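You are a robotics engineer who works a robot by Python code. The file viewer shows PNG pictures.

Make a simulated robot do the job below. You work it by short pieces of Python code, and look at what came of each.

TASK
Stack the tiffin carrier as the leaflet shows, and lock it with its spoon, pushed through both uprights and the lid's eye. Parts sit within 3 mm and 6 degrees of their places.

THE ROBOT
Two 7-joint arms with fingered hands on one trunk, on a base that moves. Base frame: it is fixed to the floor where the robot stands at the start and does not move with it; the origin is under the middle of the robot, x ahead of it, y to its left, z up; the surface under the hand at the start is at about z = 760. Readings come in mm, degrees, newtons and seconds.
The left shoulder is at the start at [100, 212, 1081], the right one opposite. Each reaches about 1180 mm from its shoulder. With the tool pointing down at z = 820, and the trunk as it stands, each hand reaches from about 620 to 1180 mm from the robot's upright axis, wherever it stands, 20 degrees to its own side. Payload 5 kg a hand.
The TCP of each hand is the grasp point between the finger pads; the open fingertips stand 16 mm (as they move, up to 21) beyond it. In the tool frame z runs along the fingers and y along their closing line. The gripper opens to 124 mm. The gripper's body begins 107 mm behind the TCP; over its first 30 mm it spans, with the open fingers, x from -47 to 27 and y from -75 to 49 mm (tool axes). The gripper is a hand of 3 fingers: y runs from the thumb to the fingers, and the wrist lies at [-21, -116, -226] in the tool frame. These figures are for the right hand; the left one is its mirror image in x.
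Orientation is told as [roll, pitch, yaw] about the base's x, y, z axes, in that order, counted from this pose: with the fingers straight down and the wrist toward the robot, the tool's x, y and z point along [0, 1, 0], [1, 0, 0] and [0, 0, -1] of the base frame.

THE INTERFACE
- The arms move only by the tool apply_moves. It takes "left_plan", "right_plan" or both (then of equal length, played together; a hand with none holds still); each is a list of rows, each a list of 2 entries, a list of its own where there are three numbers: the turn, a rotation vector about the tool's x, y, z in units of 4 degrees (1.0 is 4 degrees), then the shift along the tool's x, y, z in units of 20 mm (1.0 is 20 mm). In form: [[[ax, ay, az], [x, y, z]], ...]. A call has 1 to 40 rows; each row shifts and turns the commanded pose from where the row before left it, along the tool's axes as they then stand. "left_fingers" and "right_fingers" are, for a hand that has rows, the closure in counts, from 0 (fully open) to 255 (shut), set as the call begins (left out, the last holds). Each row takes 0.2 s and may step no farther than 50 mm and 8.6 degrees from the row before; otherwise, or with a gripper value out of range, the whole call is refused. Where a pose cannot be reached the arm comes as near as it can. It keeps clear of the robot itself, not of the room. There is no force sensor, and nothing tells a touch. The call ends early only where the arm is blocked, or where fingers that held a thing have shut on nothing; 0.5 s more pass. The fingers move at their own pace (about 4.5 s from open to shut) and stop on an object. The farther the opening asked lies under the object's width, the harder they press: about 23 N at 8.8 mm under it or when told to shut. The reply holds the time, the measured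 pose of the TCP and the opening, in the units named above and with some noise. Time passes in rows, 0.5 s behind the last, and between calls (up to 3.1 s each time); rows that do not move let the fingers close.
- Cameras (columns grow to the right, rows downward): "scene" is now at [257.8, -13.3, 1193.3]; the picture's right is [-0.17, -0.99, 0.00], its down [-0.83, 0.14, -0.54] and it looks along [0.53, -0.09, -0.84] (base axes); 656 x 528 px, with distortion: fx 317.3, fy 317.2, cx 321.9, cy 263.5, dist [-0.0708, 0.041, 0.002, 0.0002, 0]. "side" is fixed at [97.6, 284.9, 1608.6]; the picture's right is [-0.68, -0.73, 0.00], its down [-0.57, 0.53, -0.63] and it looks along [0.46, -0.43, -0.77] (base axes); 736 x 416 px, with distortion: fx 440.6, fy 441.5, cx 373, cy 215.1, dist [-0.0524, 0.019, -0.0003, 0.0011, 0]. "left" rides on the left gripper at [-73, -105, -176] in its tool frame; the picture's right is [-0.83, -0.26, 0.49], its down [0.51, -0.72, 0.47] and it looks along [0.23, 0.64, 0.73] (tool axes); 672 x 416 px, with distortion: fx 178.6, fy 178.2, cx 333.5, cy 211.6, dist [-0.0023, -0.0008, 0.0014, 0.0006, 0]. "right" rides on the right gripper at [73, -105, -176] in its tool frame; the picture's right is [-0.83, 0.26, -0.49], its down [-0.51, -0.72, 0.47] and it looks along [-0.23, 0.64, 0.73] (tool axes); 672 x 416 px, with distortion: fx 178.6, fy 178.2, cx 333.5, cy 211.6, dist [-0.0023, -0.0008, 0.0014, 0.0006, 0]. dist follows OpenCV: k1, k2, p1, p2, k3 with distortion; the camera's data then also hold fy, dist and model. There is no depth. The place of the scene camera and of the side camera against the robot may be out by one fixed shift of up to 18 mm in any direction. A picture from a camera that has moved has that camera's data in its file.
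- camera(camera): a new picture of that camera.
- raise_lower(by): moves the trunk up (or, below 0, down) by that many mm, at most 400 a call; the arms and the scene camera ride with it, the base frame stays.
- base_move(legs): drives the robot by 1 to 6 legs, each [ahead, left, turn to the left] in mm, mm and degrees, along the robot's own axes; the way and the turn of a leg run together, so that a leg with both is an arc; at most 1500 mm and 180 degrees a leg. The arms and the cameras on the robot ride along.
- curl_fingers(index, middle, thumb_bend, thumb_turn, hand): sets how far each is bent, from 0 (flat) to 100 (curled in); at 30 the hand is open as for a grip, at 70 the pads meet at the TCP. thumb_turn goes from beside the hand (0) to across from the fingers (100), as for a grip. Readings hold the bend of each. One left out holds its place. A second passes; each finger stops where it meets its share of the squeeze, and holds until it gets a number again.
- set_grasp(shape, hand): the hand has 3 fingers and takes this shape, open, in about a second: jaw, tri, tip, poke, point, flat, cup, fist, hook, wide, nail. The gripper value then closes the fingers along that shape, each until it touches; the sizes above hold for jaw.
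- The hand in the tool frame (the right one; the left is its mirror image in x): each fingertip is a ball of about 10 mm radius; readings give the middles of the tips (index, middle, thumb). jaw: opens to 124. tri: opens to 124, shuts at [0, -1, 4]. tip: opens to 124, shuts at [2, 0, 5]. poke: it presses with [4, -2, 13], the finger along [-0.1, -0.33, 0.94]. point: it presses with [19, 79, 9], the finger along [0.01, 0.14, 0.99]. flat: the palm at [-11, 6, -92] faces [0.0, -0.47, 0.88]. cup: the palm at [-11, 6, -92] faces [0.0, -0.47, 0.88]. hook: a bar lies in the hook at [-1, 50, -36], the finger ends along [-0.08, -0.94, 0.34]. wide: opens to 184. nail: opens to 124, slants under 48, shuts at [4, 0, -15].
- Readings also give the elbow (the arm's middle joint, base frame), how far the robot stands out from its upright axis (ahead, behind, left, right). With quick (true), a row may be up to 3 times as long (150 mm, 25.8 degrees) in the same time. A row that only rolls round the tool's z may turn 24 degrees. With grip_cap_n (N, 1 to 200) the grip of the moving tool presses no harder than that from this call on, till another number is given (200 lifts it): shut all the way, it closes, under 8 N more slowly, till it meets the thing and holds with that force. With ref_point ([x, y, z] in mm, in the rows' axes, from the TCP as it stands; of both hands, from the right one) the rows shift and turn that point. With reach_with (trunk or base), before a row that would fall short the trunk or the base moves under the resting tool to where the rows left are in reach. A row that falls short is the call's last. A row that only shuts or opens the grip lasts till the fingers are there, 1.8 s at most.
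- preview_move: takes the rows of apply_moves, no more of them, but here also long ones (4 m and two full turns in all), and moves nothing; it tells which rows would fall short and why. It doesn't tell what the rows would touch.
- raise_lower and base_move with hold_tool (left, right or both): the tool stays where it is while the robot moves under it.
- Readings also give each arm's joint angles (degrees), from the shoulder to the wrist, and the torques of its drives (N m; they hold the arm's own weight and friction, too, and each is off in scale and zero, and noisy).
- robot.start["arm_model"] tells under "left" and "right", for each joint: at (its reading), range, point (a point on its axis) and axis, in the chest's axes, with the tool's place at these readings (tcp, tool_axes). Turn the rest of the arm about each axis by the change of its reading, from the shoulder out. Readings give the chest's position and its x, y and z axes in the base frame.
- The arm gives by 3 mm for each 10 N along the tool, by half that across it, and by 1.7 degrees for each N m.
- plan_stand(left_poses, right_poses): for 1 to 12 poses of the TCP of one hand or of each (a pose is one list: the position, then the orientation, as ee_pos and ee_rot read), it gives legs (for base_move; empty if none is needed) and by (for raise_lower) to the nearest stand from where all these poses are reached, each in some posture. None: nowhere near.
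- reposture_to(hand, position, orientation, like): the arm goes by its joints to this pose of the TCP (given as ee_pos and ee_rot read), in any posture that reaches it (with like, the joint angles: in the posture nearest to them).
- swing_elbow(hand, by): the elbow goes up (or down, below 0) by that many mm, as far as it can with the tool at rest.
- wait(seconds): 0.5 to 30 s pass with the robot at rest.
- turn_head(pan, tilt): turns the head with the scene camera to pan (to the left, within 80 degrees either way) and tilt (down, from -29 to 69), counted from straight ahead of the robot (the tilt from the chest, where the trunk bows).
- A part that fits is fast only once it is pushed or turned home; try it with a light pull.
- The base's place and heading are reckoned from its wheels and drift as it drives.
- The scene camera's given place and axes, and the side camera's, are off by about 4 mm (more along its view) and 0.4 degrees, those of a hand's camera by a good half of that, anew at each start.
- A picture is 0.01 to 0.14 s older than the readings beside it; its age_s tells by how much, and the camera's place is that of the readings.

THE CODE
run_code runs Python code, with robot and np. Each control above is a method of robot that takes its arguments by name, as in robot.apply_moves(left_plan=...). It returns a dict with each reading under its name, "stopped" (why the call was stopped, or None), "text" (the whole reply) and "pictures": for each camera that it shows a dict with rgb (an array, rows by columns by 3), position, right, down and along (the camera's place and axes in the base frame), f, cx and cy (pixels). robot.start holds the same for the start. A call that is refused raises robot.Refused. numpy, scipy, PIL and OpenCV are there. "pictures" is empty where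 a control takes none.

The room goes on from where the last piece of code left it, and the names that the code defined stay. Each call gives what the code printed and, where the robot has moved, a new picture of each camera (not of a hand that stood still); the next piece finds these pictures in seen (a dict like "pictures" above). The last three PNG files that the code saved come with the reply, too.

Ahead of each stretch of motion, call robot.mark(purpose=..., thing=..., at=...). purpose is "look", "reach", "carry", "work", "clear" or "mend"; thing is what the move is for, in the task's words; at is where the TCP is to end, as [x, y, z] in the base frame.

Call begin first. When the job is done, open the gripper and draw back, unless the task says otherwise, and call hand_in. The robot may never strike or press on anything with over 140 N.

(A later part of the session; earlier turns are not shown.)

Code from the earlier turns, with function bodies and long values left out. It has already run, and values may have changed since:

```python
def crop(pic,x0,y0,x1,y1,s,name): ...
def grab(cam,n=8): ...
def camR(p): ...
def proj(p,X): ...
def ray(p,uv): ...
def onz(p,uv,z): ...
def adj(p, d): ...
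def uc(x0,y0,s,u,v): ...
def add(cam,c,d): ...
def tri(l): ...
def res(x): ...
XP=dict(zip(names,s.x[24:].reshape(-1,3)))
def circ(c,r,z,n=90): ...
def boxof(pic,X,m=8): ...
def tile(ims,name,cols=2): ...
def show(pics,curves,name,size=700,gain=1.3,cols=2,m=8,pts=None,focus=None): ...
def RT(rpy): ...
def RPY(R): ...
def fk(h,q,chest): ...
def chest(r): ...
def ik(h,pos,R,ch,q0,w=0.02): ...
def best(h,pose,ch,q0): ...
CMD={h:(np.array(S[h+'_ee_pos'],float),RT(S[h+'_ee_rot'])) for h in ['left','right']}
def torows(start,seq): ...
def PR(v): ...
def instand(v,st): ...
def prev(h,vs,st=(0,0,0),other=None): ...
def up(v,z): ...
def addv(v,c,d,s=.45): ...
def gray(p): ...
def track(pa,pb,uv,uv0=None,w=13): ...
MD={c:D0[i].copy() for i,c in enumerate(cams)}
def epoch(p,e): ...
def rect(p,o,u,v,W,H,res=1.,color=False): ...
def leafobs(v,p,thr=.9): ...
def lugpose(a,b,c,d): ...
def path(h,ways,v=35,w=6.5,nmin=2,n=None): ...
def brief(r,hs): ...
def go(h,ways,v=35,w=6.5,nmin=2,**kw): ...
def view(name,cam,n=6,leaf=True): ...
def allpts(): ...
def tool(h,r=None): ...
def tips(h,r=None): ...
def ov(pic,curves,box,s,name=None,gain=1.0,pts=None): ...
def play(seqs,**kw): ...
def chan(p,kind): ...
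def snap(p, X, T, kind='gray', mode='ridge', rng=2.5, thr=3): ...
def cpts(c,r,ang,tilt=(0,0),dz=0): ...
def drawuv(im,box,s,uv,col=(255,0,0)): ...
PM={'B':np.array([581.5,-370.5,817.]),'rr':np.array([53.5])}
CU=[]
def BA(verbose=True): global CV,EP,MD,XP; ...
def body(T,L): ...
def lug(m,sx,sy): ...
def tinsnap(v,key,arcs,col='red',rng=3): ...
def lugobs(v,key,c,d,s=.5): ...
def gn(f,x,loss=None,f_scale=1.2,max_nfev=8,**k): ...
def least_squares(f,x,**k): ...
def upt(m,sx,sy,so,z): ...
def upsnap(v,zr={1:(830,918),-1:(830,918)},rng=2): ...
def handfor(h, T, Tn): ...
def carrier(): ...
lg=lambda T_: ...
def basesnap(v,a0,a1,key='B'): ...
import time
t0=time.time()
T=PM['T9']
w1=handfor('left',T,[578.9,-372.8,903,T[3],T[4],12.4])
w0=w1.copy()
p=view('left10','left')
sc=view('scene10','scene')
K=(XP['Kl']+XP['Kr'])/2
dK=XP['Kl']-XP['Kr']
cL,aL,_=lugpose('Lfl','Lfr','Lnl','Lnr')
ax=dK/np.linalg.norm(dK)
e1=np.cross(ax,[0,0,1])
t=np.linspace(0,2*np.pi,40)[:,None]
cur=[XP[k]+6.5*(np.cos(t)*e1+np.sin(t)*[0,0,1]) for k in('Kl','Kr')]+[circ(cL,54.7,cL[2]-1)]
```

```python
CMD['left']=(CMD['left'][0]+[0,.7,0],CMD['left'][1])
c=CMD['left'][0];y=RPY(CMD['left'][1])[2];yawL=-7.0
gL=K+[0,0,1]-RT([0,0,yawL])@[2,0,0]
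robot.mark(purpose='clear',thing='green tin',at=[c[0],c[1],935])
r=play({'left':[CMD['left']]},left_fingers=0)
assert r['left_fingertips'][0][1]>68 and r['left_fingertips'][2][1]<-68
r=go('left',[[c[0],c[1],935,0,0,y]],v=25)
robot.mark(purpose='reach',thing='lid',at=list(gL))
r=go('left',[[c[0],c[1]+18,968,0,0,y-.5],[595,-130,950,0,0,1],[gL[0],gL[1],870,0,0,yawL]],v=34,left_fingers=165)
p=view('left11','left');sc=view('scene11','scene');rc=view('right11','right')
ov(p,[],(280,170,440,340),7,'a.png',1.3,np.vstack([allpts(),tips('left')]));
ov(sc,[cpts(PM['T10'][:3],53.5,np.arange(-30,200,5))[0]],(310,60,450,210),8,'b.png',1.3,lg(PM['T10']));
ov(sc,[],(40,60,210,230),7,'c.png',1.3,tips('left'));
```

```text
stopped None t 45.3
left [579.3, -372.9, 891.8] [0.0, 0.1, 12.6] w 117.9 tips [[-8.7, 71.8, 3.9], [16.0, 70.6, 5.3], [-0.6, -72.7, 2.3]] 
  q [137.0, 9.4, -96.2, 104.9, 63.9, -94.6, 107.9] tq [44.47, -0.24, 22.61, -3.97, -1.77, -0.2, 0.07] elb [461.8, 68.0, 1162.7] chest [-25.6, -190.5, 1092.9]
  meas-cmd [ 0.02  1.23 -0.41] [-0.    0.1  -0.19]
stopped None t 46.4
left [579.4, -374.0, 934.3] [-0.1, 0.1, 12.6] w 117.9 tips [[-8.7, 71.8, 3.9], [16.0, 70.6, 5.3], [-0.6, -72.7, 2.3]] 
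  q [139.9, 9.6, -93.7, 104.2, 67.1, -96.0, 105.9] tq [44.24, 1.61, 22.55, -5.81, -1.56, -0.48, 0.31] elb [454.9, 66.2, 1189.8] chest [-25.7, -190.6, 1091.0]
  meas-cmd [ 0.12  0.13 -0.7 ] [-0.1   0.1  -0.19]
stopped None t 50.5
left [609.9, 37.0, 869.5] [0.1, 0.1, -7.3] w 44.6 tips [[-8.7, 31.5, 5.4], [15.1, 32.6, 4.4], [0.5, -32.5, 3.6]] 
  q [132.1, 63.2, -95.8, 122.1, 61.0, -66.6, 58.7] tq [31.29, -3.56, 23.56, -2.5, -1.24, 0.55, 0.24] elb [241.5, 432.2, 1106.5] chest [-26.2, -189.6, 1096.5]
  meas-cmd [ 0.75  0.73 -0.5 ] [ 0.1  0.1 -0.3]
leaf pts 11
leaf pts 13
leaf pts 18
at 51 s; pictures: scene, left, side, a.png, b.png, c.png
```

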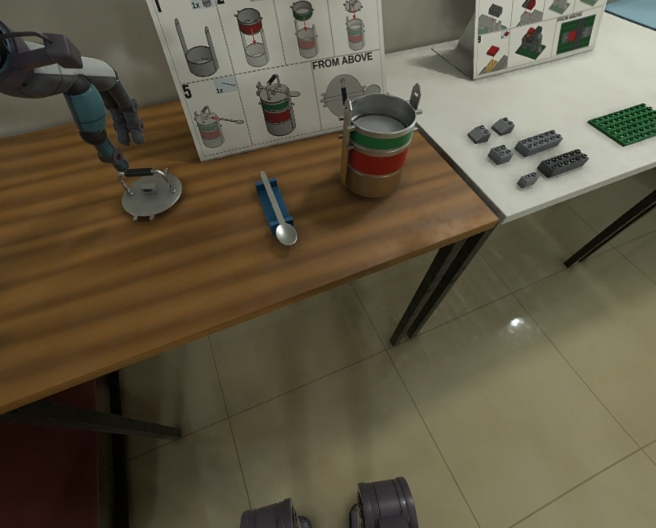

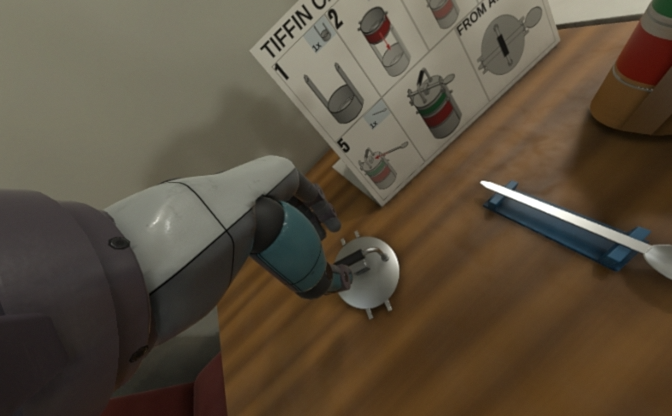

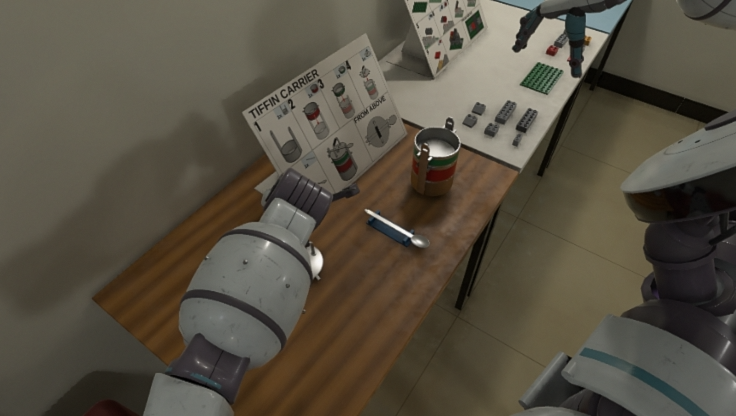

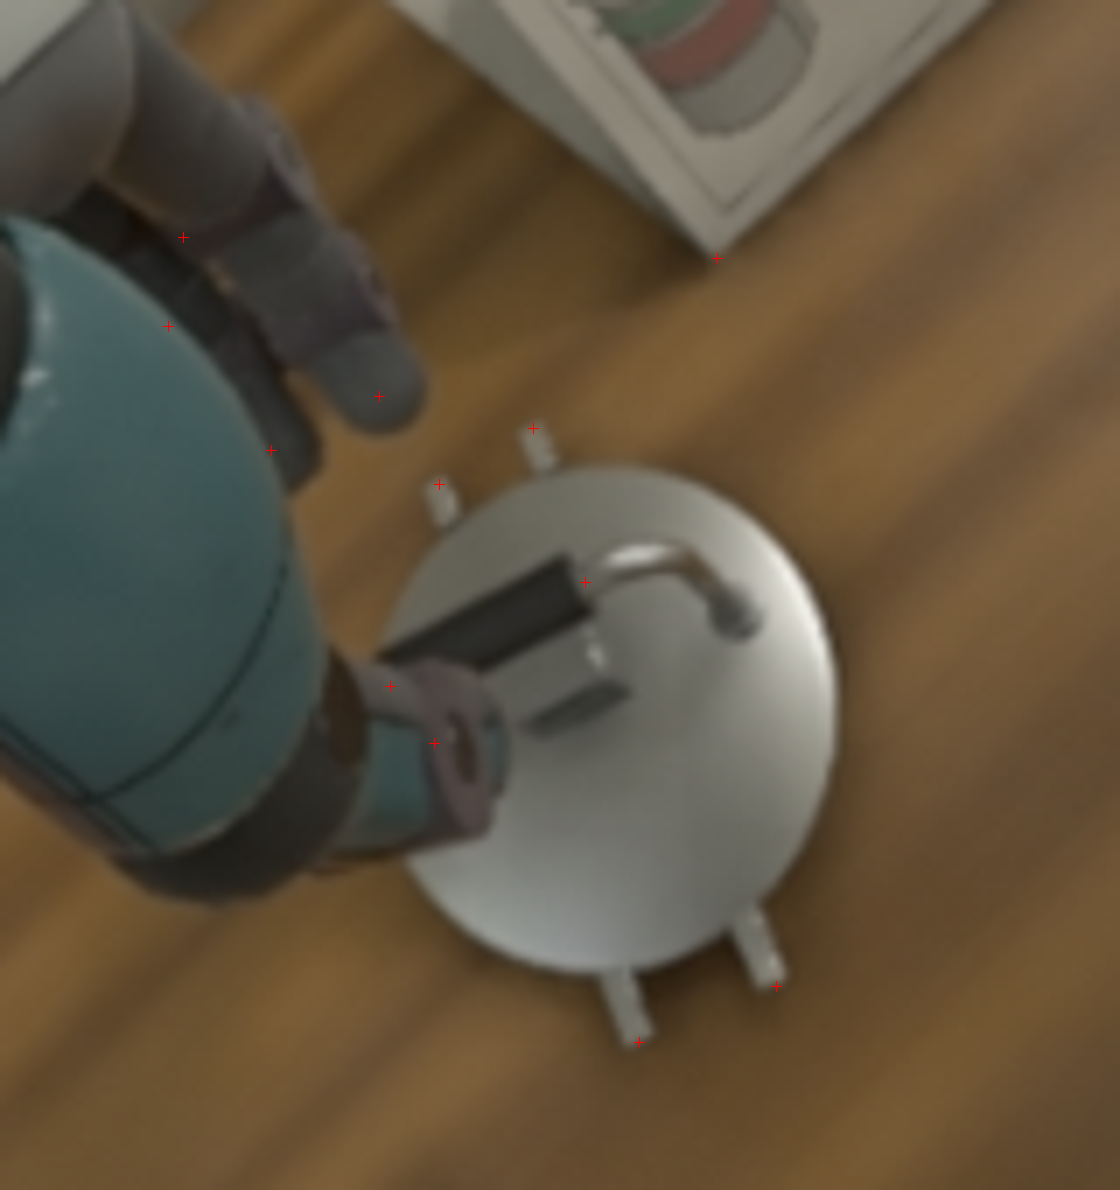

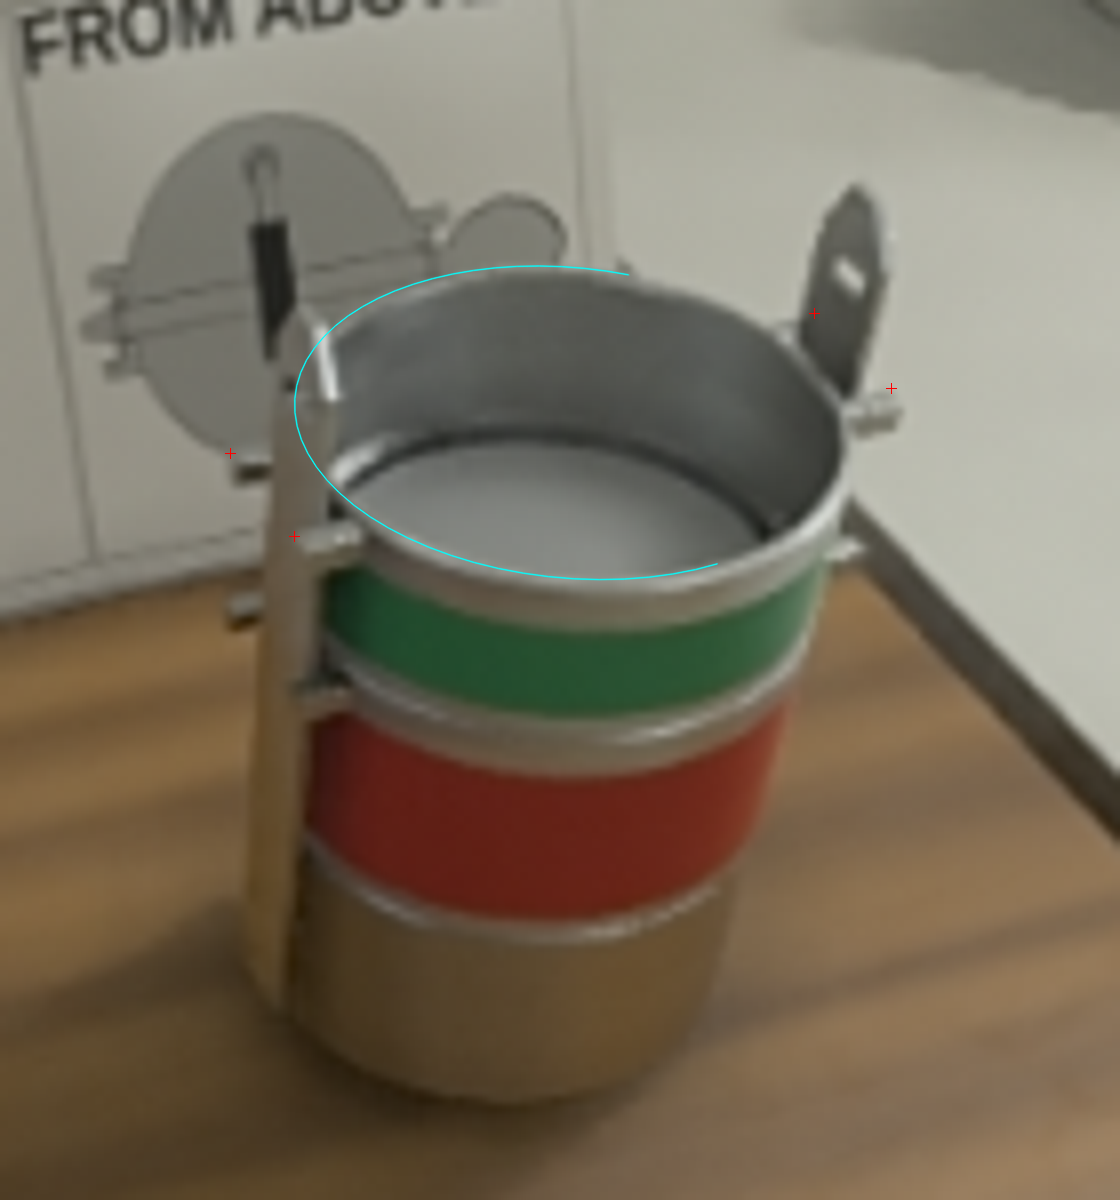

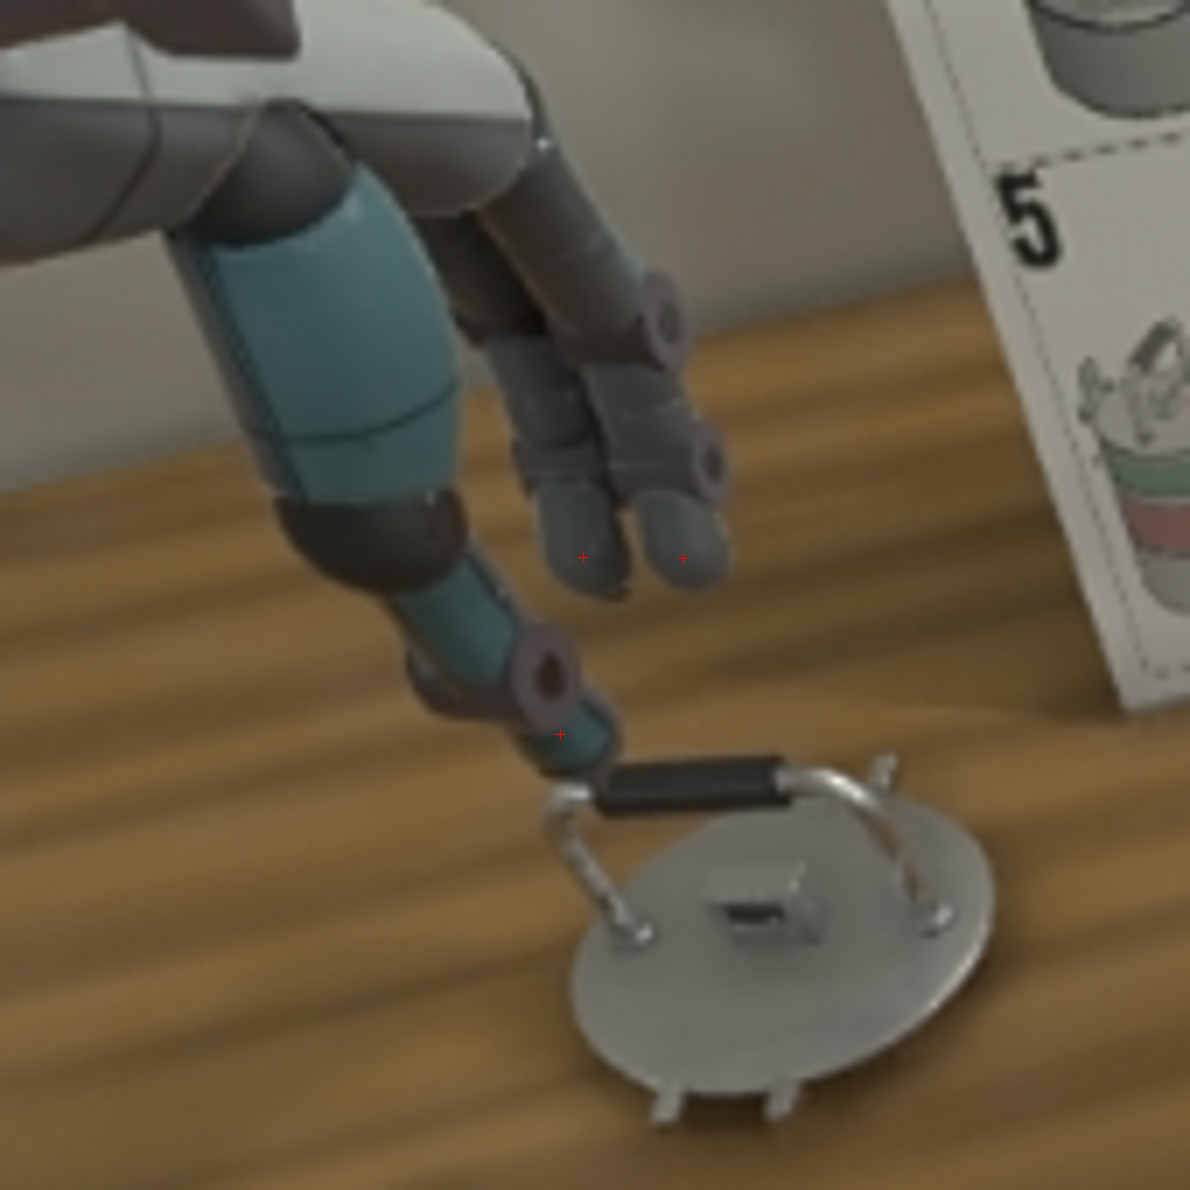

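```python
addv('left11',(280,170,7),dict(Lfl=(436,480),Lfr=(531,423),Lnl=(641,1045),Lnr=(776,987),Kr=(583,581),leafL=(717,257)))
gL=K+[0,0,2]-RT([0,0,yawL])@[2,0,0]
robot.mark(purpose='reach',thing='lid',at=list(gL))
r=go('left',[[*gL,0,0,yawL]],v=17,left_fingers=190)
r=play({'left':[CMD['left']]},left_fingers=255,grip_cap_n=15);print(r['left_bend'])
p=view('left12','left');sc=adj(grab('scene'),MD['scene'])
ov(p,[circ(cL,54.7,cL[2]-1)],(280,170,440,340),7,'a.png',1.3,np.vstack([allpts(),tips('left')]));
ov(sc,[circ(cL,54.7,cL[2]-1)],(60,100,200,230),9,'c.png',1.3,tips('left'));
ov(CV['left11'],[],(470,160,672,290),7,'b.png',1.3,allpts());
```

```text
stopped None t 51.8
left [610.3, 36.6, 824.8] [0.1, 0.0, -7.3] w 32.2 tips [[-7.9, 25.2, 5.0], [14.8, 26.0, 4.4], [-0.3, -24.6, 3.0]] 
  q [127.7, 63.0, -96.6, 121.8, 56.0, -64.1, 60.5] tq [33.59, -3.65, 23.71, -2.41, -1.16, 0.66, 0.1] elb [240.9, 431.7, 1086.4] chest [-26.3, -189.6, 1096.6]
  meas-cmd [1.15 0.33 0.35] [ 0.1  0.  -0.3]
stopped None t 53.6
left [610.8, 36.5, 825.1] [0.1, 0.0, -7.3] w 11.6 tips [[-9.3, 14.1, 4.3], [16.3, 15.2, 4.0], [0.5, -15.3, 3.7]] 
  q [127.7, 63.0, -96.5, 121.8, 56.0, -64.1, 60.5] tq [32.44, -4.27, 23.44, -0.83, -1.31, 0.61, 0.19] elb [240.9, 431.7, 1086.4] chest [-26.2, -189.6, 1096.5]
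  meas-cmd [1.65 0.23 0.65] [ 0.1  0.  -0.3]
[68.0, 67.0, 66.0, 100.0]
leaf pts 7
at 54 s; pictures: scene, left, side, a.png, c.png, b.png
```

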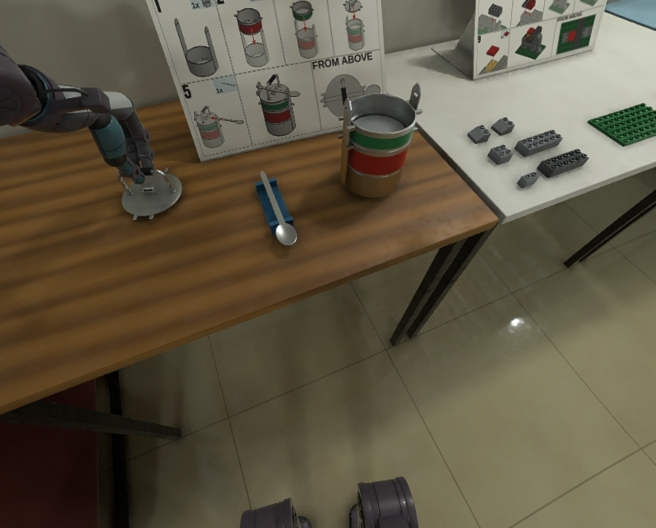

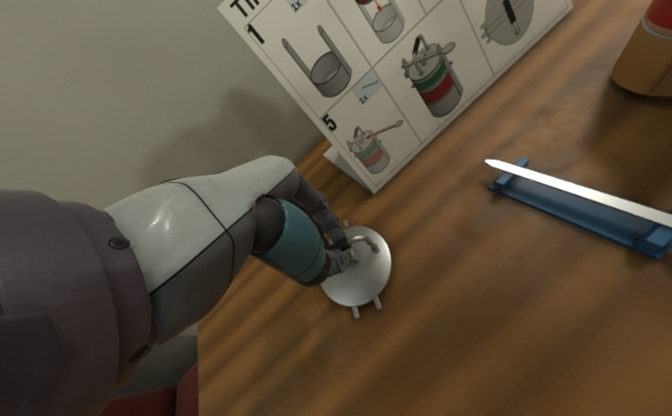

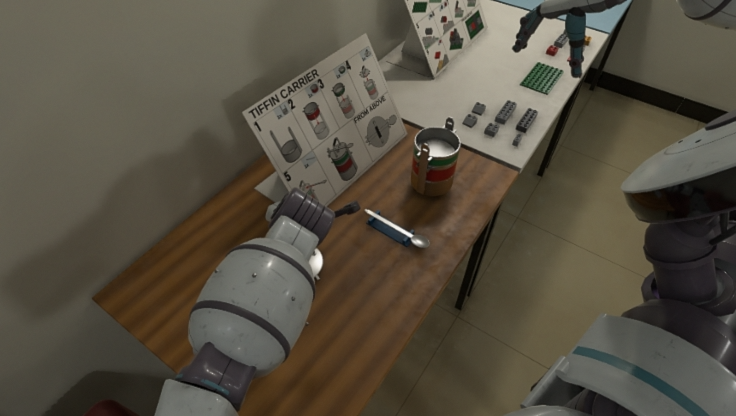

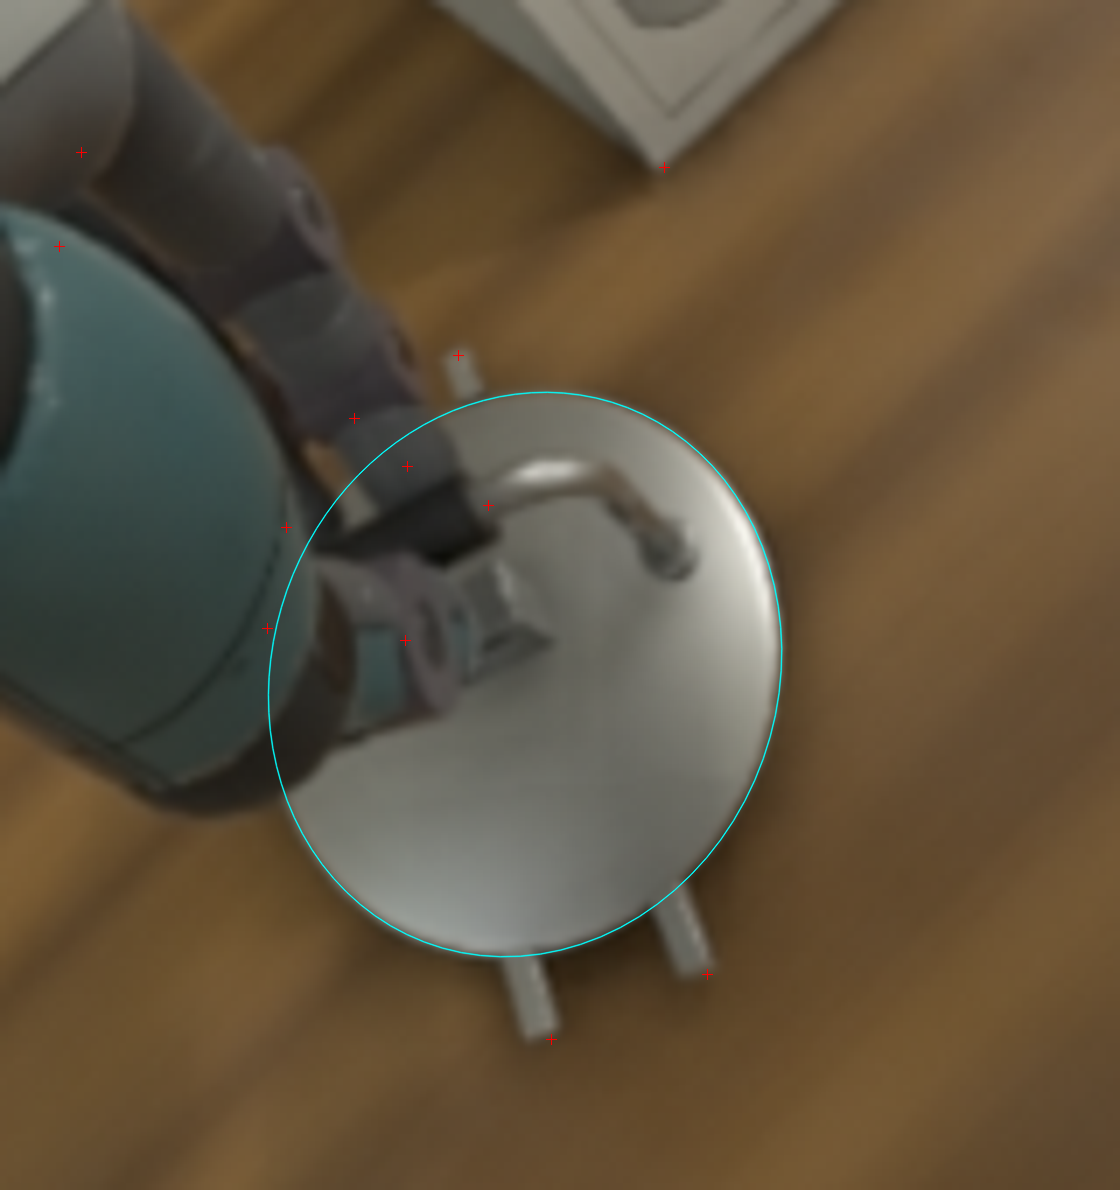

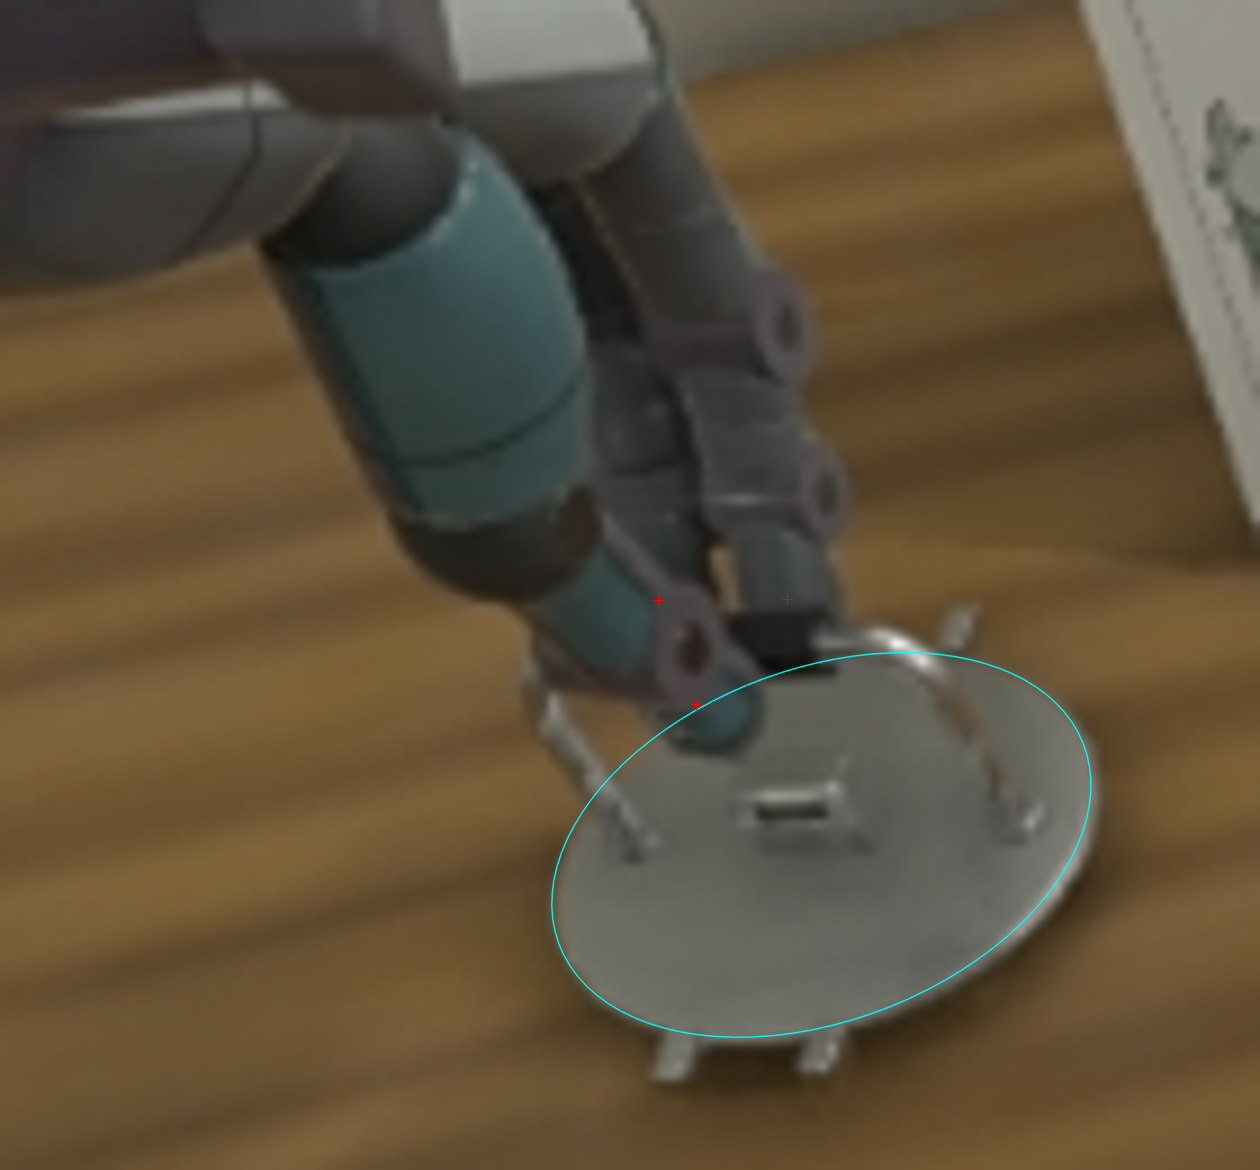

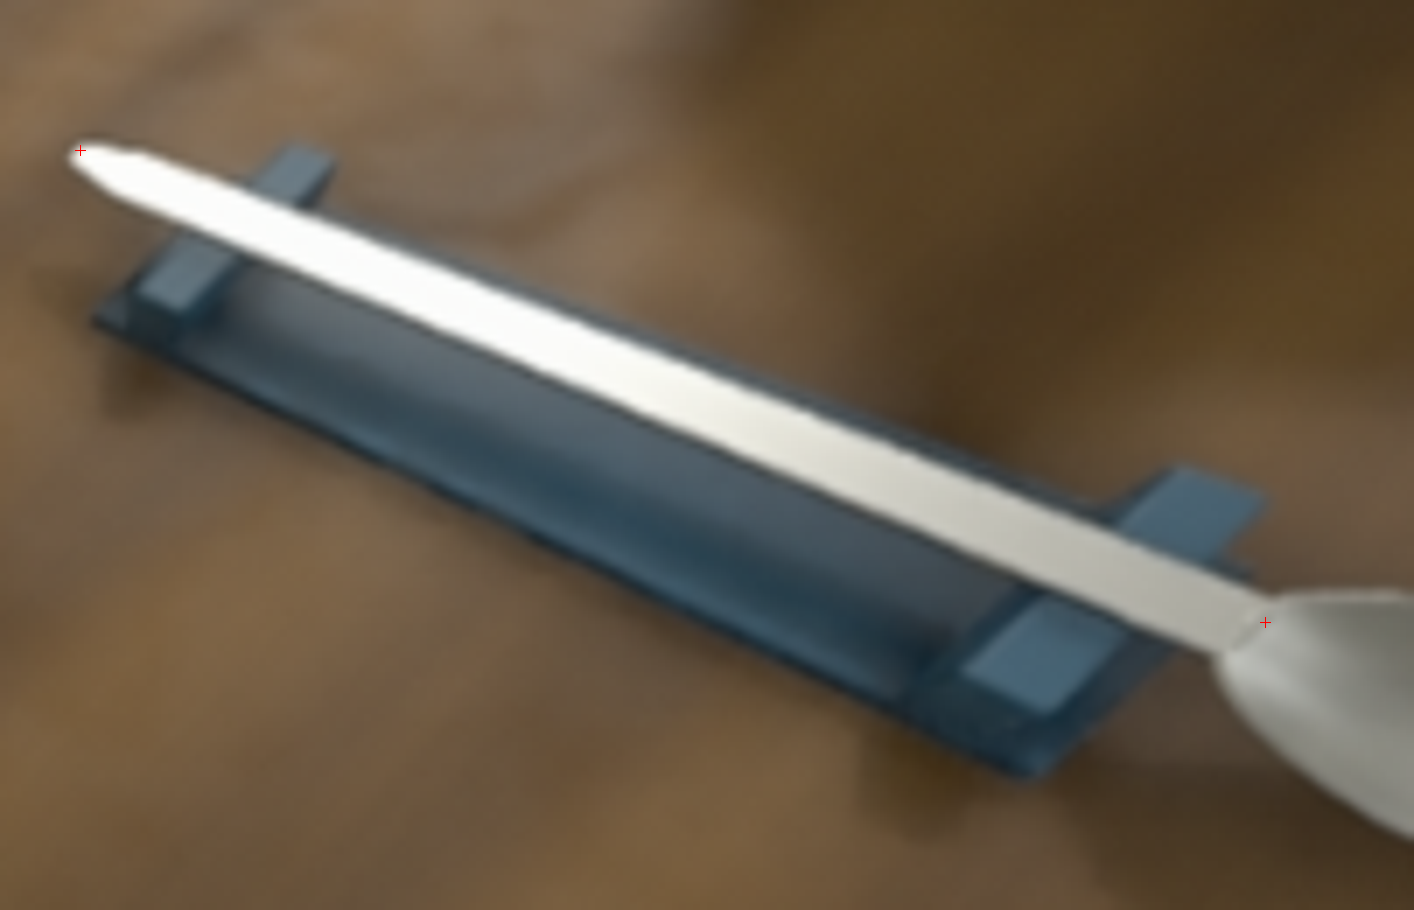

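```python
addv('left11',(470,160,7),dict(Stip=(74,152),Sneck=(1247,625)))
yw=-77.7+1;hL=np.r_[PM['B'][:2],1008]-RT([0,0,yw])@[2.3,0,0]
robot.mark(purpose='carry',thing='lid',at=[hL[0],hL[1],958])
r=go('left',[[606,28,890,0,0,yawL-3],[590,-110,995,0,0,-38],[580,-260,1018,0,0,-66],[*hL,0,0,yw]],v=33,w=5.5)
p=view('left13','left');sc=view('scene13','scene');rc=view('right13','right')
PM['L13']=np.array([*PM['B'][:2],hL[2]-50.8+1.4,0,0,12.3])
cur=[circ(PM['L13'],54.7,PM['L13'][2]-2.4)]
ov(p,cur,(280,170,440,340),7,'a.png',1.3,lg(PM['L13']));
ov(sc,cur,(320,20,460,170),8,'b.png',1.3,lg(PM['L13']));
ov(rc,cur,(150,110,300,250),7,'c.png',1.3,lg(PM['L13']));
```

```text
stopped None t 58.4
left [575.9, -373.4, 1008.5] [0.1, -0.2, -76.5] w 11.5 tips [[-6.9, 13.9, 5.2], [16.6, 13.8, 4.1], [0.5, -15.3, 3.7]] 
  q [135.5, 21.5, -83.8, 97.6, 99.4, -61.3, 1.0] tq [48.04, -1.03, 25.75, -6.71, 0.27, 0.84, 0.27] elb [441.6, 159.8, 1165.2] chest [-26.3, -189.6, 1096.9]
  meas-cmd [-0.85 -0.12  0.5 ] [ 0.1 -0.2  0.2]
leaf pts 9
leaf pts 12
leaf pts 7
at 58 s; pictures: scene, left, side, a.png, b.png, c.png
```

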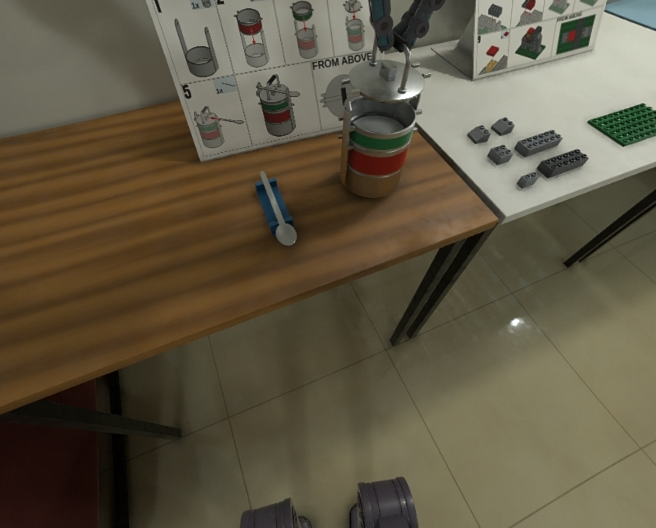

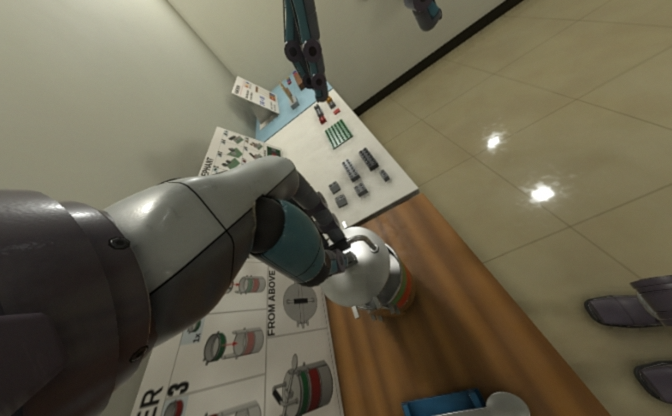

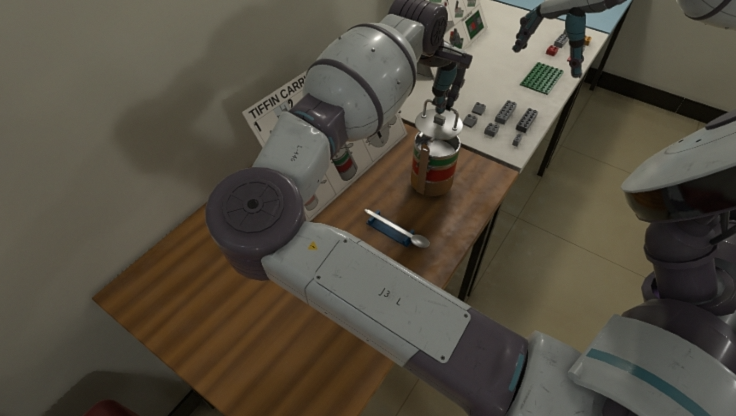

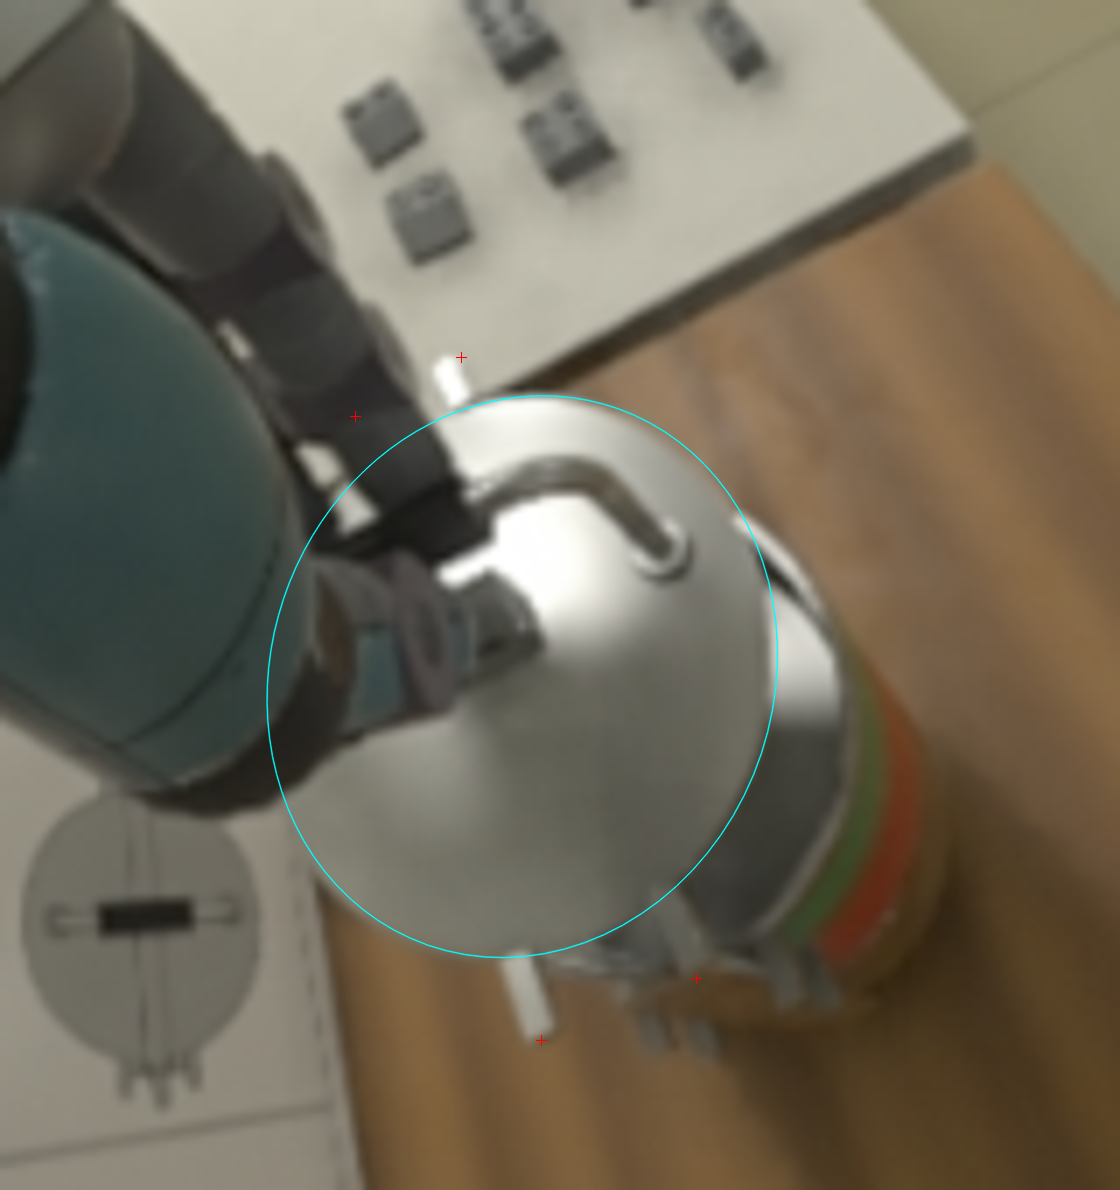

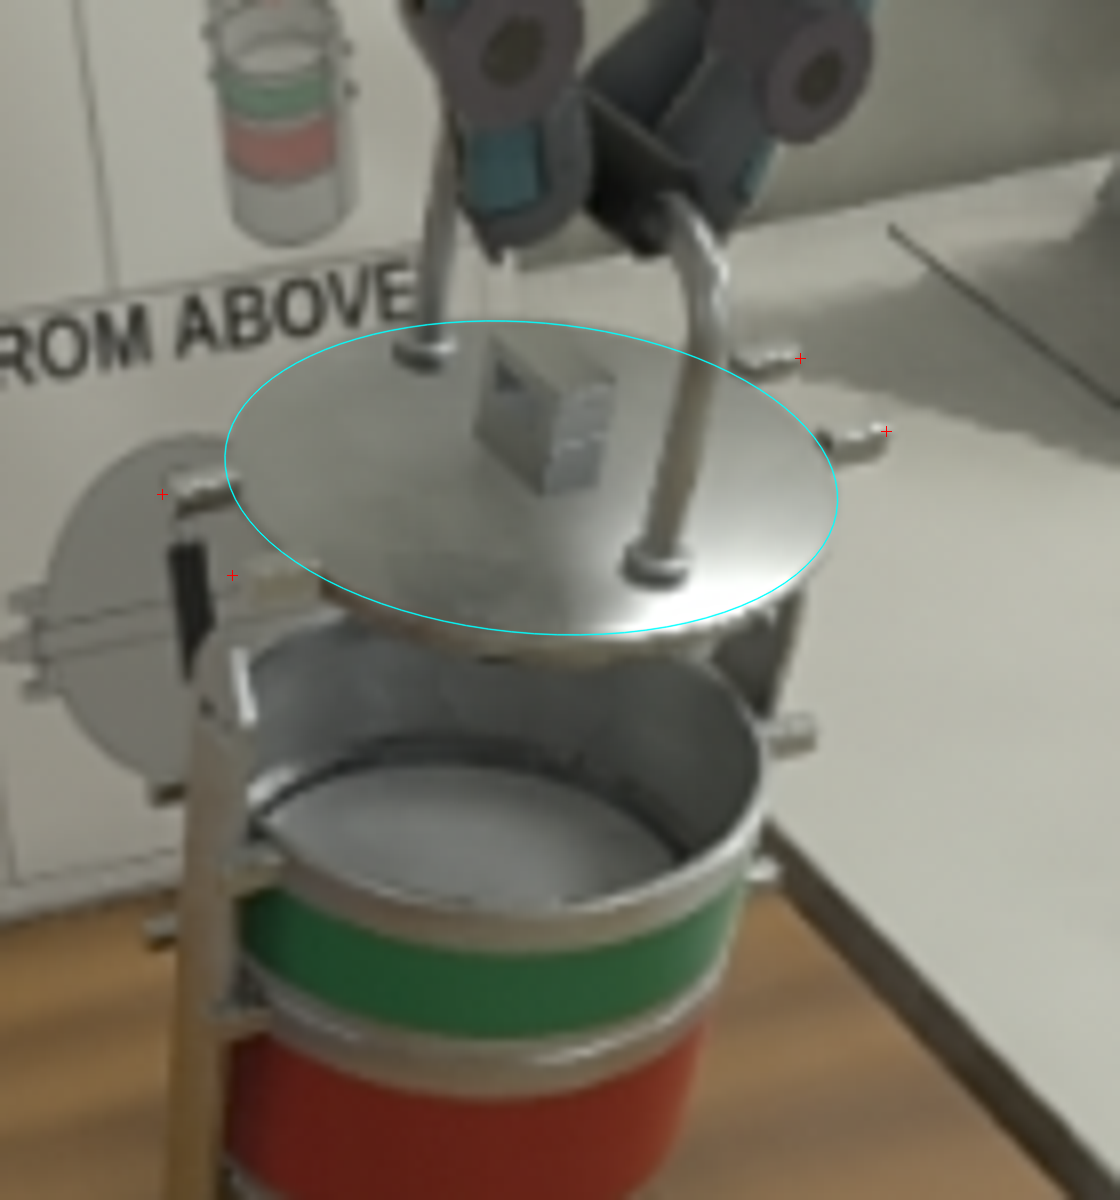

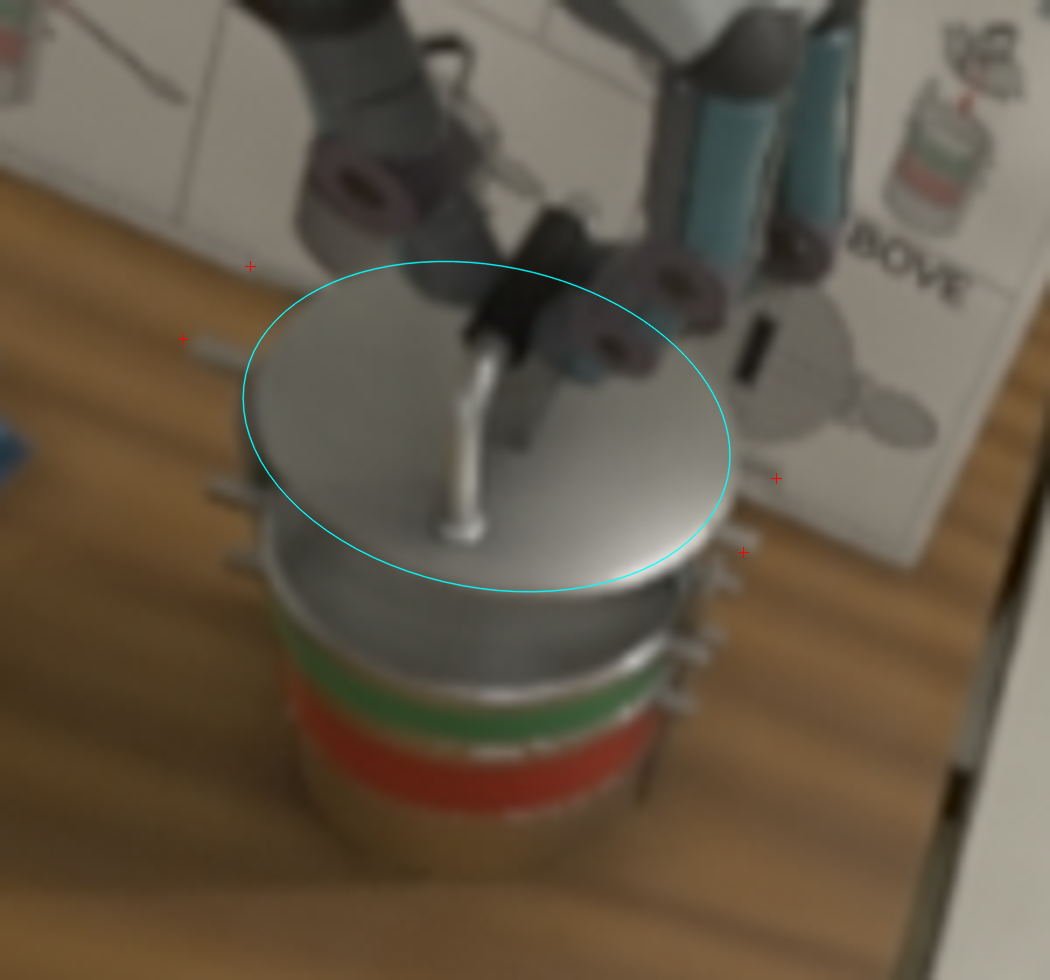

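```python
lugobs('left13','L13',(280,170,7),{(-1,-1):(443,358),(1,1):(542,1037),(-1,1):(694,972)})
lugobs('scene13','L13',(320,20,8),{(1,1):(170,481),(-1,1):(243,567),(1,-1):(798,345),(-1,-1):(887,424)})
lugobs('right13','L13',(150,110,7),{(-1,1):(194,343),(-1,-1):(756,543)})
def lidsnap(v,key,arcs):
    a=np.concatenate([np.arange(a0,a1,5.) for a0,a1 in arcs]);fn=lambda m,a:cpts(m[key][:3],54.7,a,m[key][3:5],-2.6)
    X,T=fn(PM,a);e=snap(CV[v],X,T,'gray','edge',2.5,8)
    CU.append((v,lambda m,a=a[e[:,0].astype(int)]:fn(m,a)[0],e[:,1:3],e[:,3:5],.7,key))
    b=boxof(CV[v],circ(PM[key],68,PM[key][2]),4);s_=int(680/max(b[2]-b[0],b[3]-b[1]));im=ov(CV[v],[],b,s_,gain=1.3);drawuv(im,np.array(b),s_,e[:,1:3],(0,0,255));return im
ims=[lidsnap('left13','L13',[(30,80),(130,270)]),lidsnap('right13','L13',[(50,85),(130,260)]),lidsnap('scene13','L13',[(125,240)])]
PM['T10'][2]=902.3
for v in['scene11','scene13']: tinsnap(v,'T10',[('rim',(130,270)),('up',(125,220)),('lo',(125,215))],'green',2.5);tinsnap(v,'T6',[('up',(125,220)),('lo',(125,215))],'red',2.5)
for v in['right11','right13']: tinsnap(v,'T10',[('rim',(140,260)),('up',(150,250))],'green',2.5);tinsnap(v,'T6',[('lo',(150,250))],'red',2.5)
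ims.append(tinsnap('left13','T10',[('rim',(125,250))],'green',2.5))
lugobs('right13','T10',(150,110,7),{(-1,1):(210,484),(-1,-1):(717,656),(1,-1):(741,582)})
lugobs('scene13','T10',(320,20,8),{(1,1):(150,779),(-1,-1):(815,724)})
BA(False);tile(ims,'a.png',2)
```

```text
{'scene': array([-4.69,  9.66,  2.75, -0.34,  0.24,  0.51]), 'side': array([-3.32,  9.92,  1.4 ,  0.24,  0.16,  0.19]), 'left': array([-2.47,  0.58,  3.82, -0.05,  0.3 , -0.03]), 'right': array([ 2.43, -0.18, -0.16, -0.08,  0.28, -0.29])} [ 0.47 -1.01  0.  ]
{'B': array([ 579.86, -371.36,  817.76]), 'rr': array([53.65]), 'T4': array([ 580.98, -373.2 , 1011.9 ,   -0.25,   -0.09,   10.76]), 'band': array([ 54.53,  -9.14, -46.9 ]), 'lug': array([14.48, 65.96, -1.25]), 'U': array([12.31, 58.64, 20.68,  3.06]), 'T5': array([ 581.01, -370.37,  940.52,   -0.88,    0.2 ,   12.51]), 'T6': array([ 578.72, -371.53,  869.74,    0.22,   -0.23,   13.17]), 'G': array([501.88, 205.01, 799.69,  -0.  ,  -0.  , -25.43]), 'gband': array([-28.18]), 'T9': array([ 578.52, -371.76,  991.01,    0.38,    0.48,   12.18]), 'T10': array([ 578.19, -371.55,  902.98,    0.08,    0.48,   12.4 ]), 'L13': array([ 581.69, -372.72,  958.72,    0.81,   -2.82,   13.75])}
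at 58 s; pictures: a.png
```

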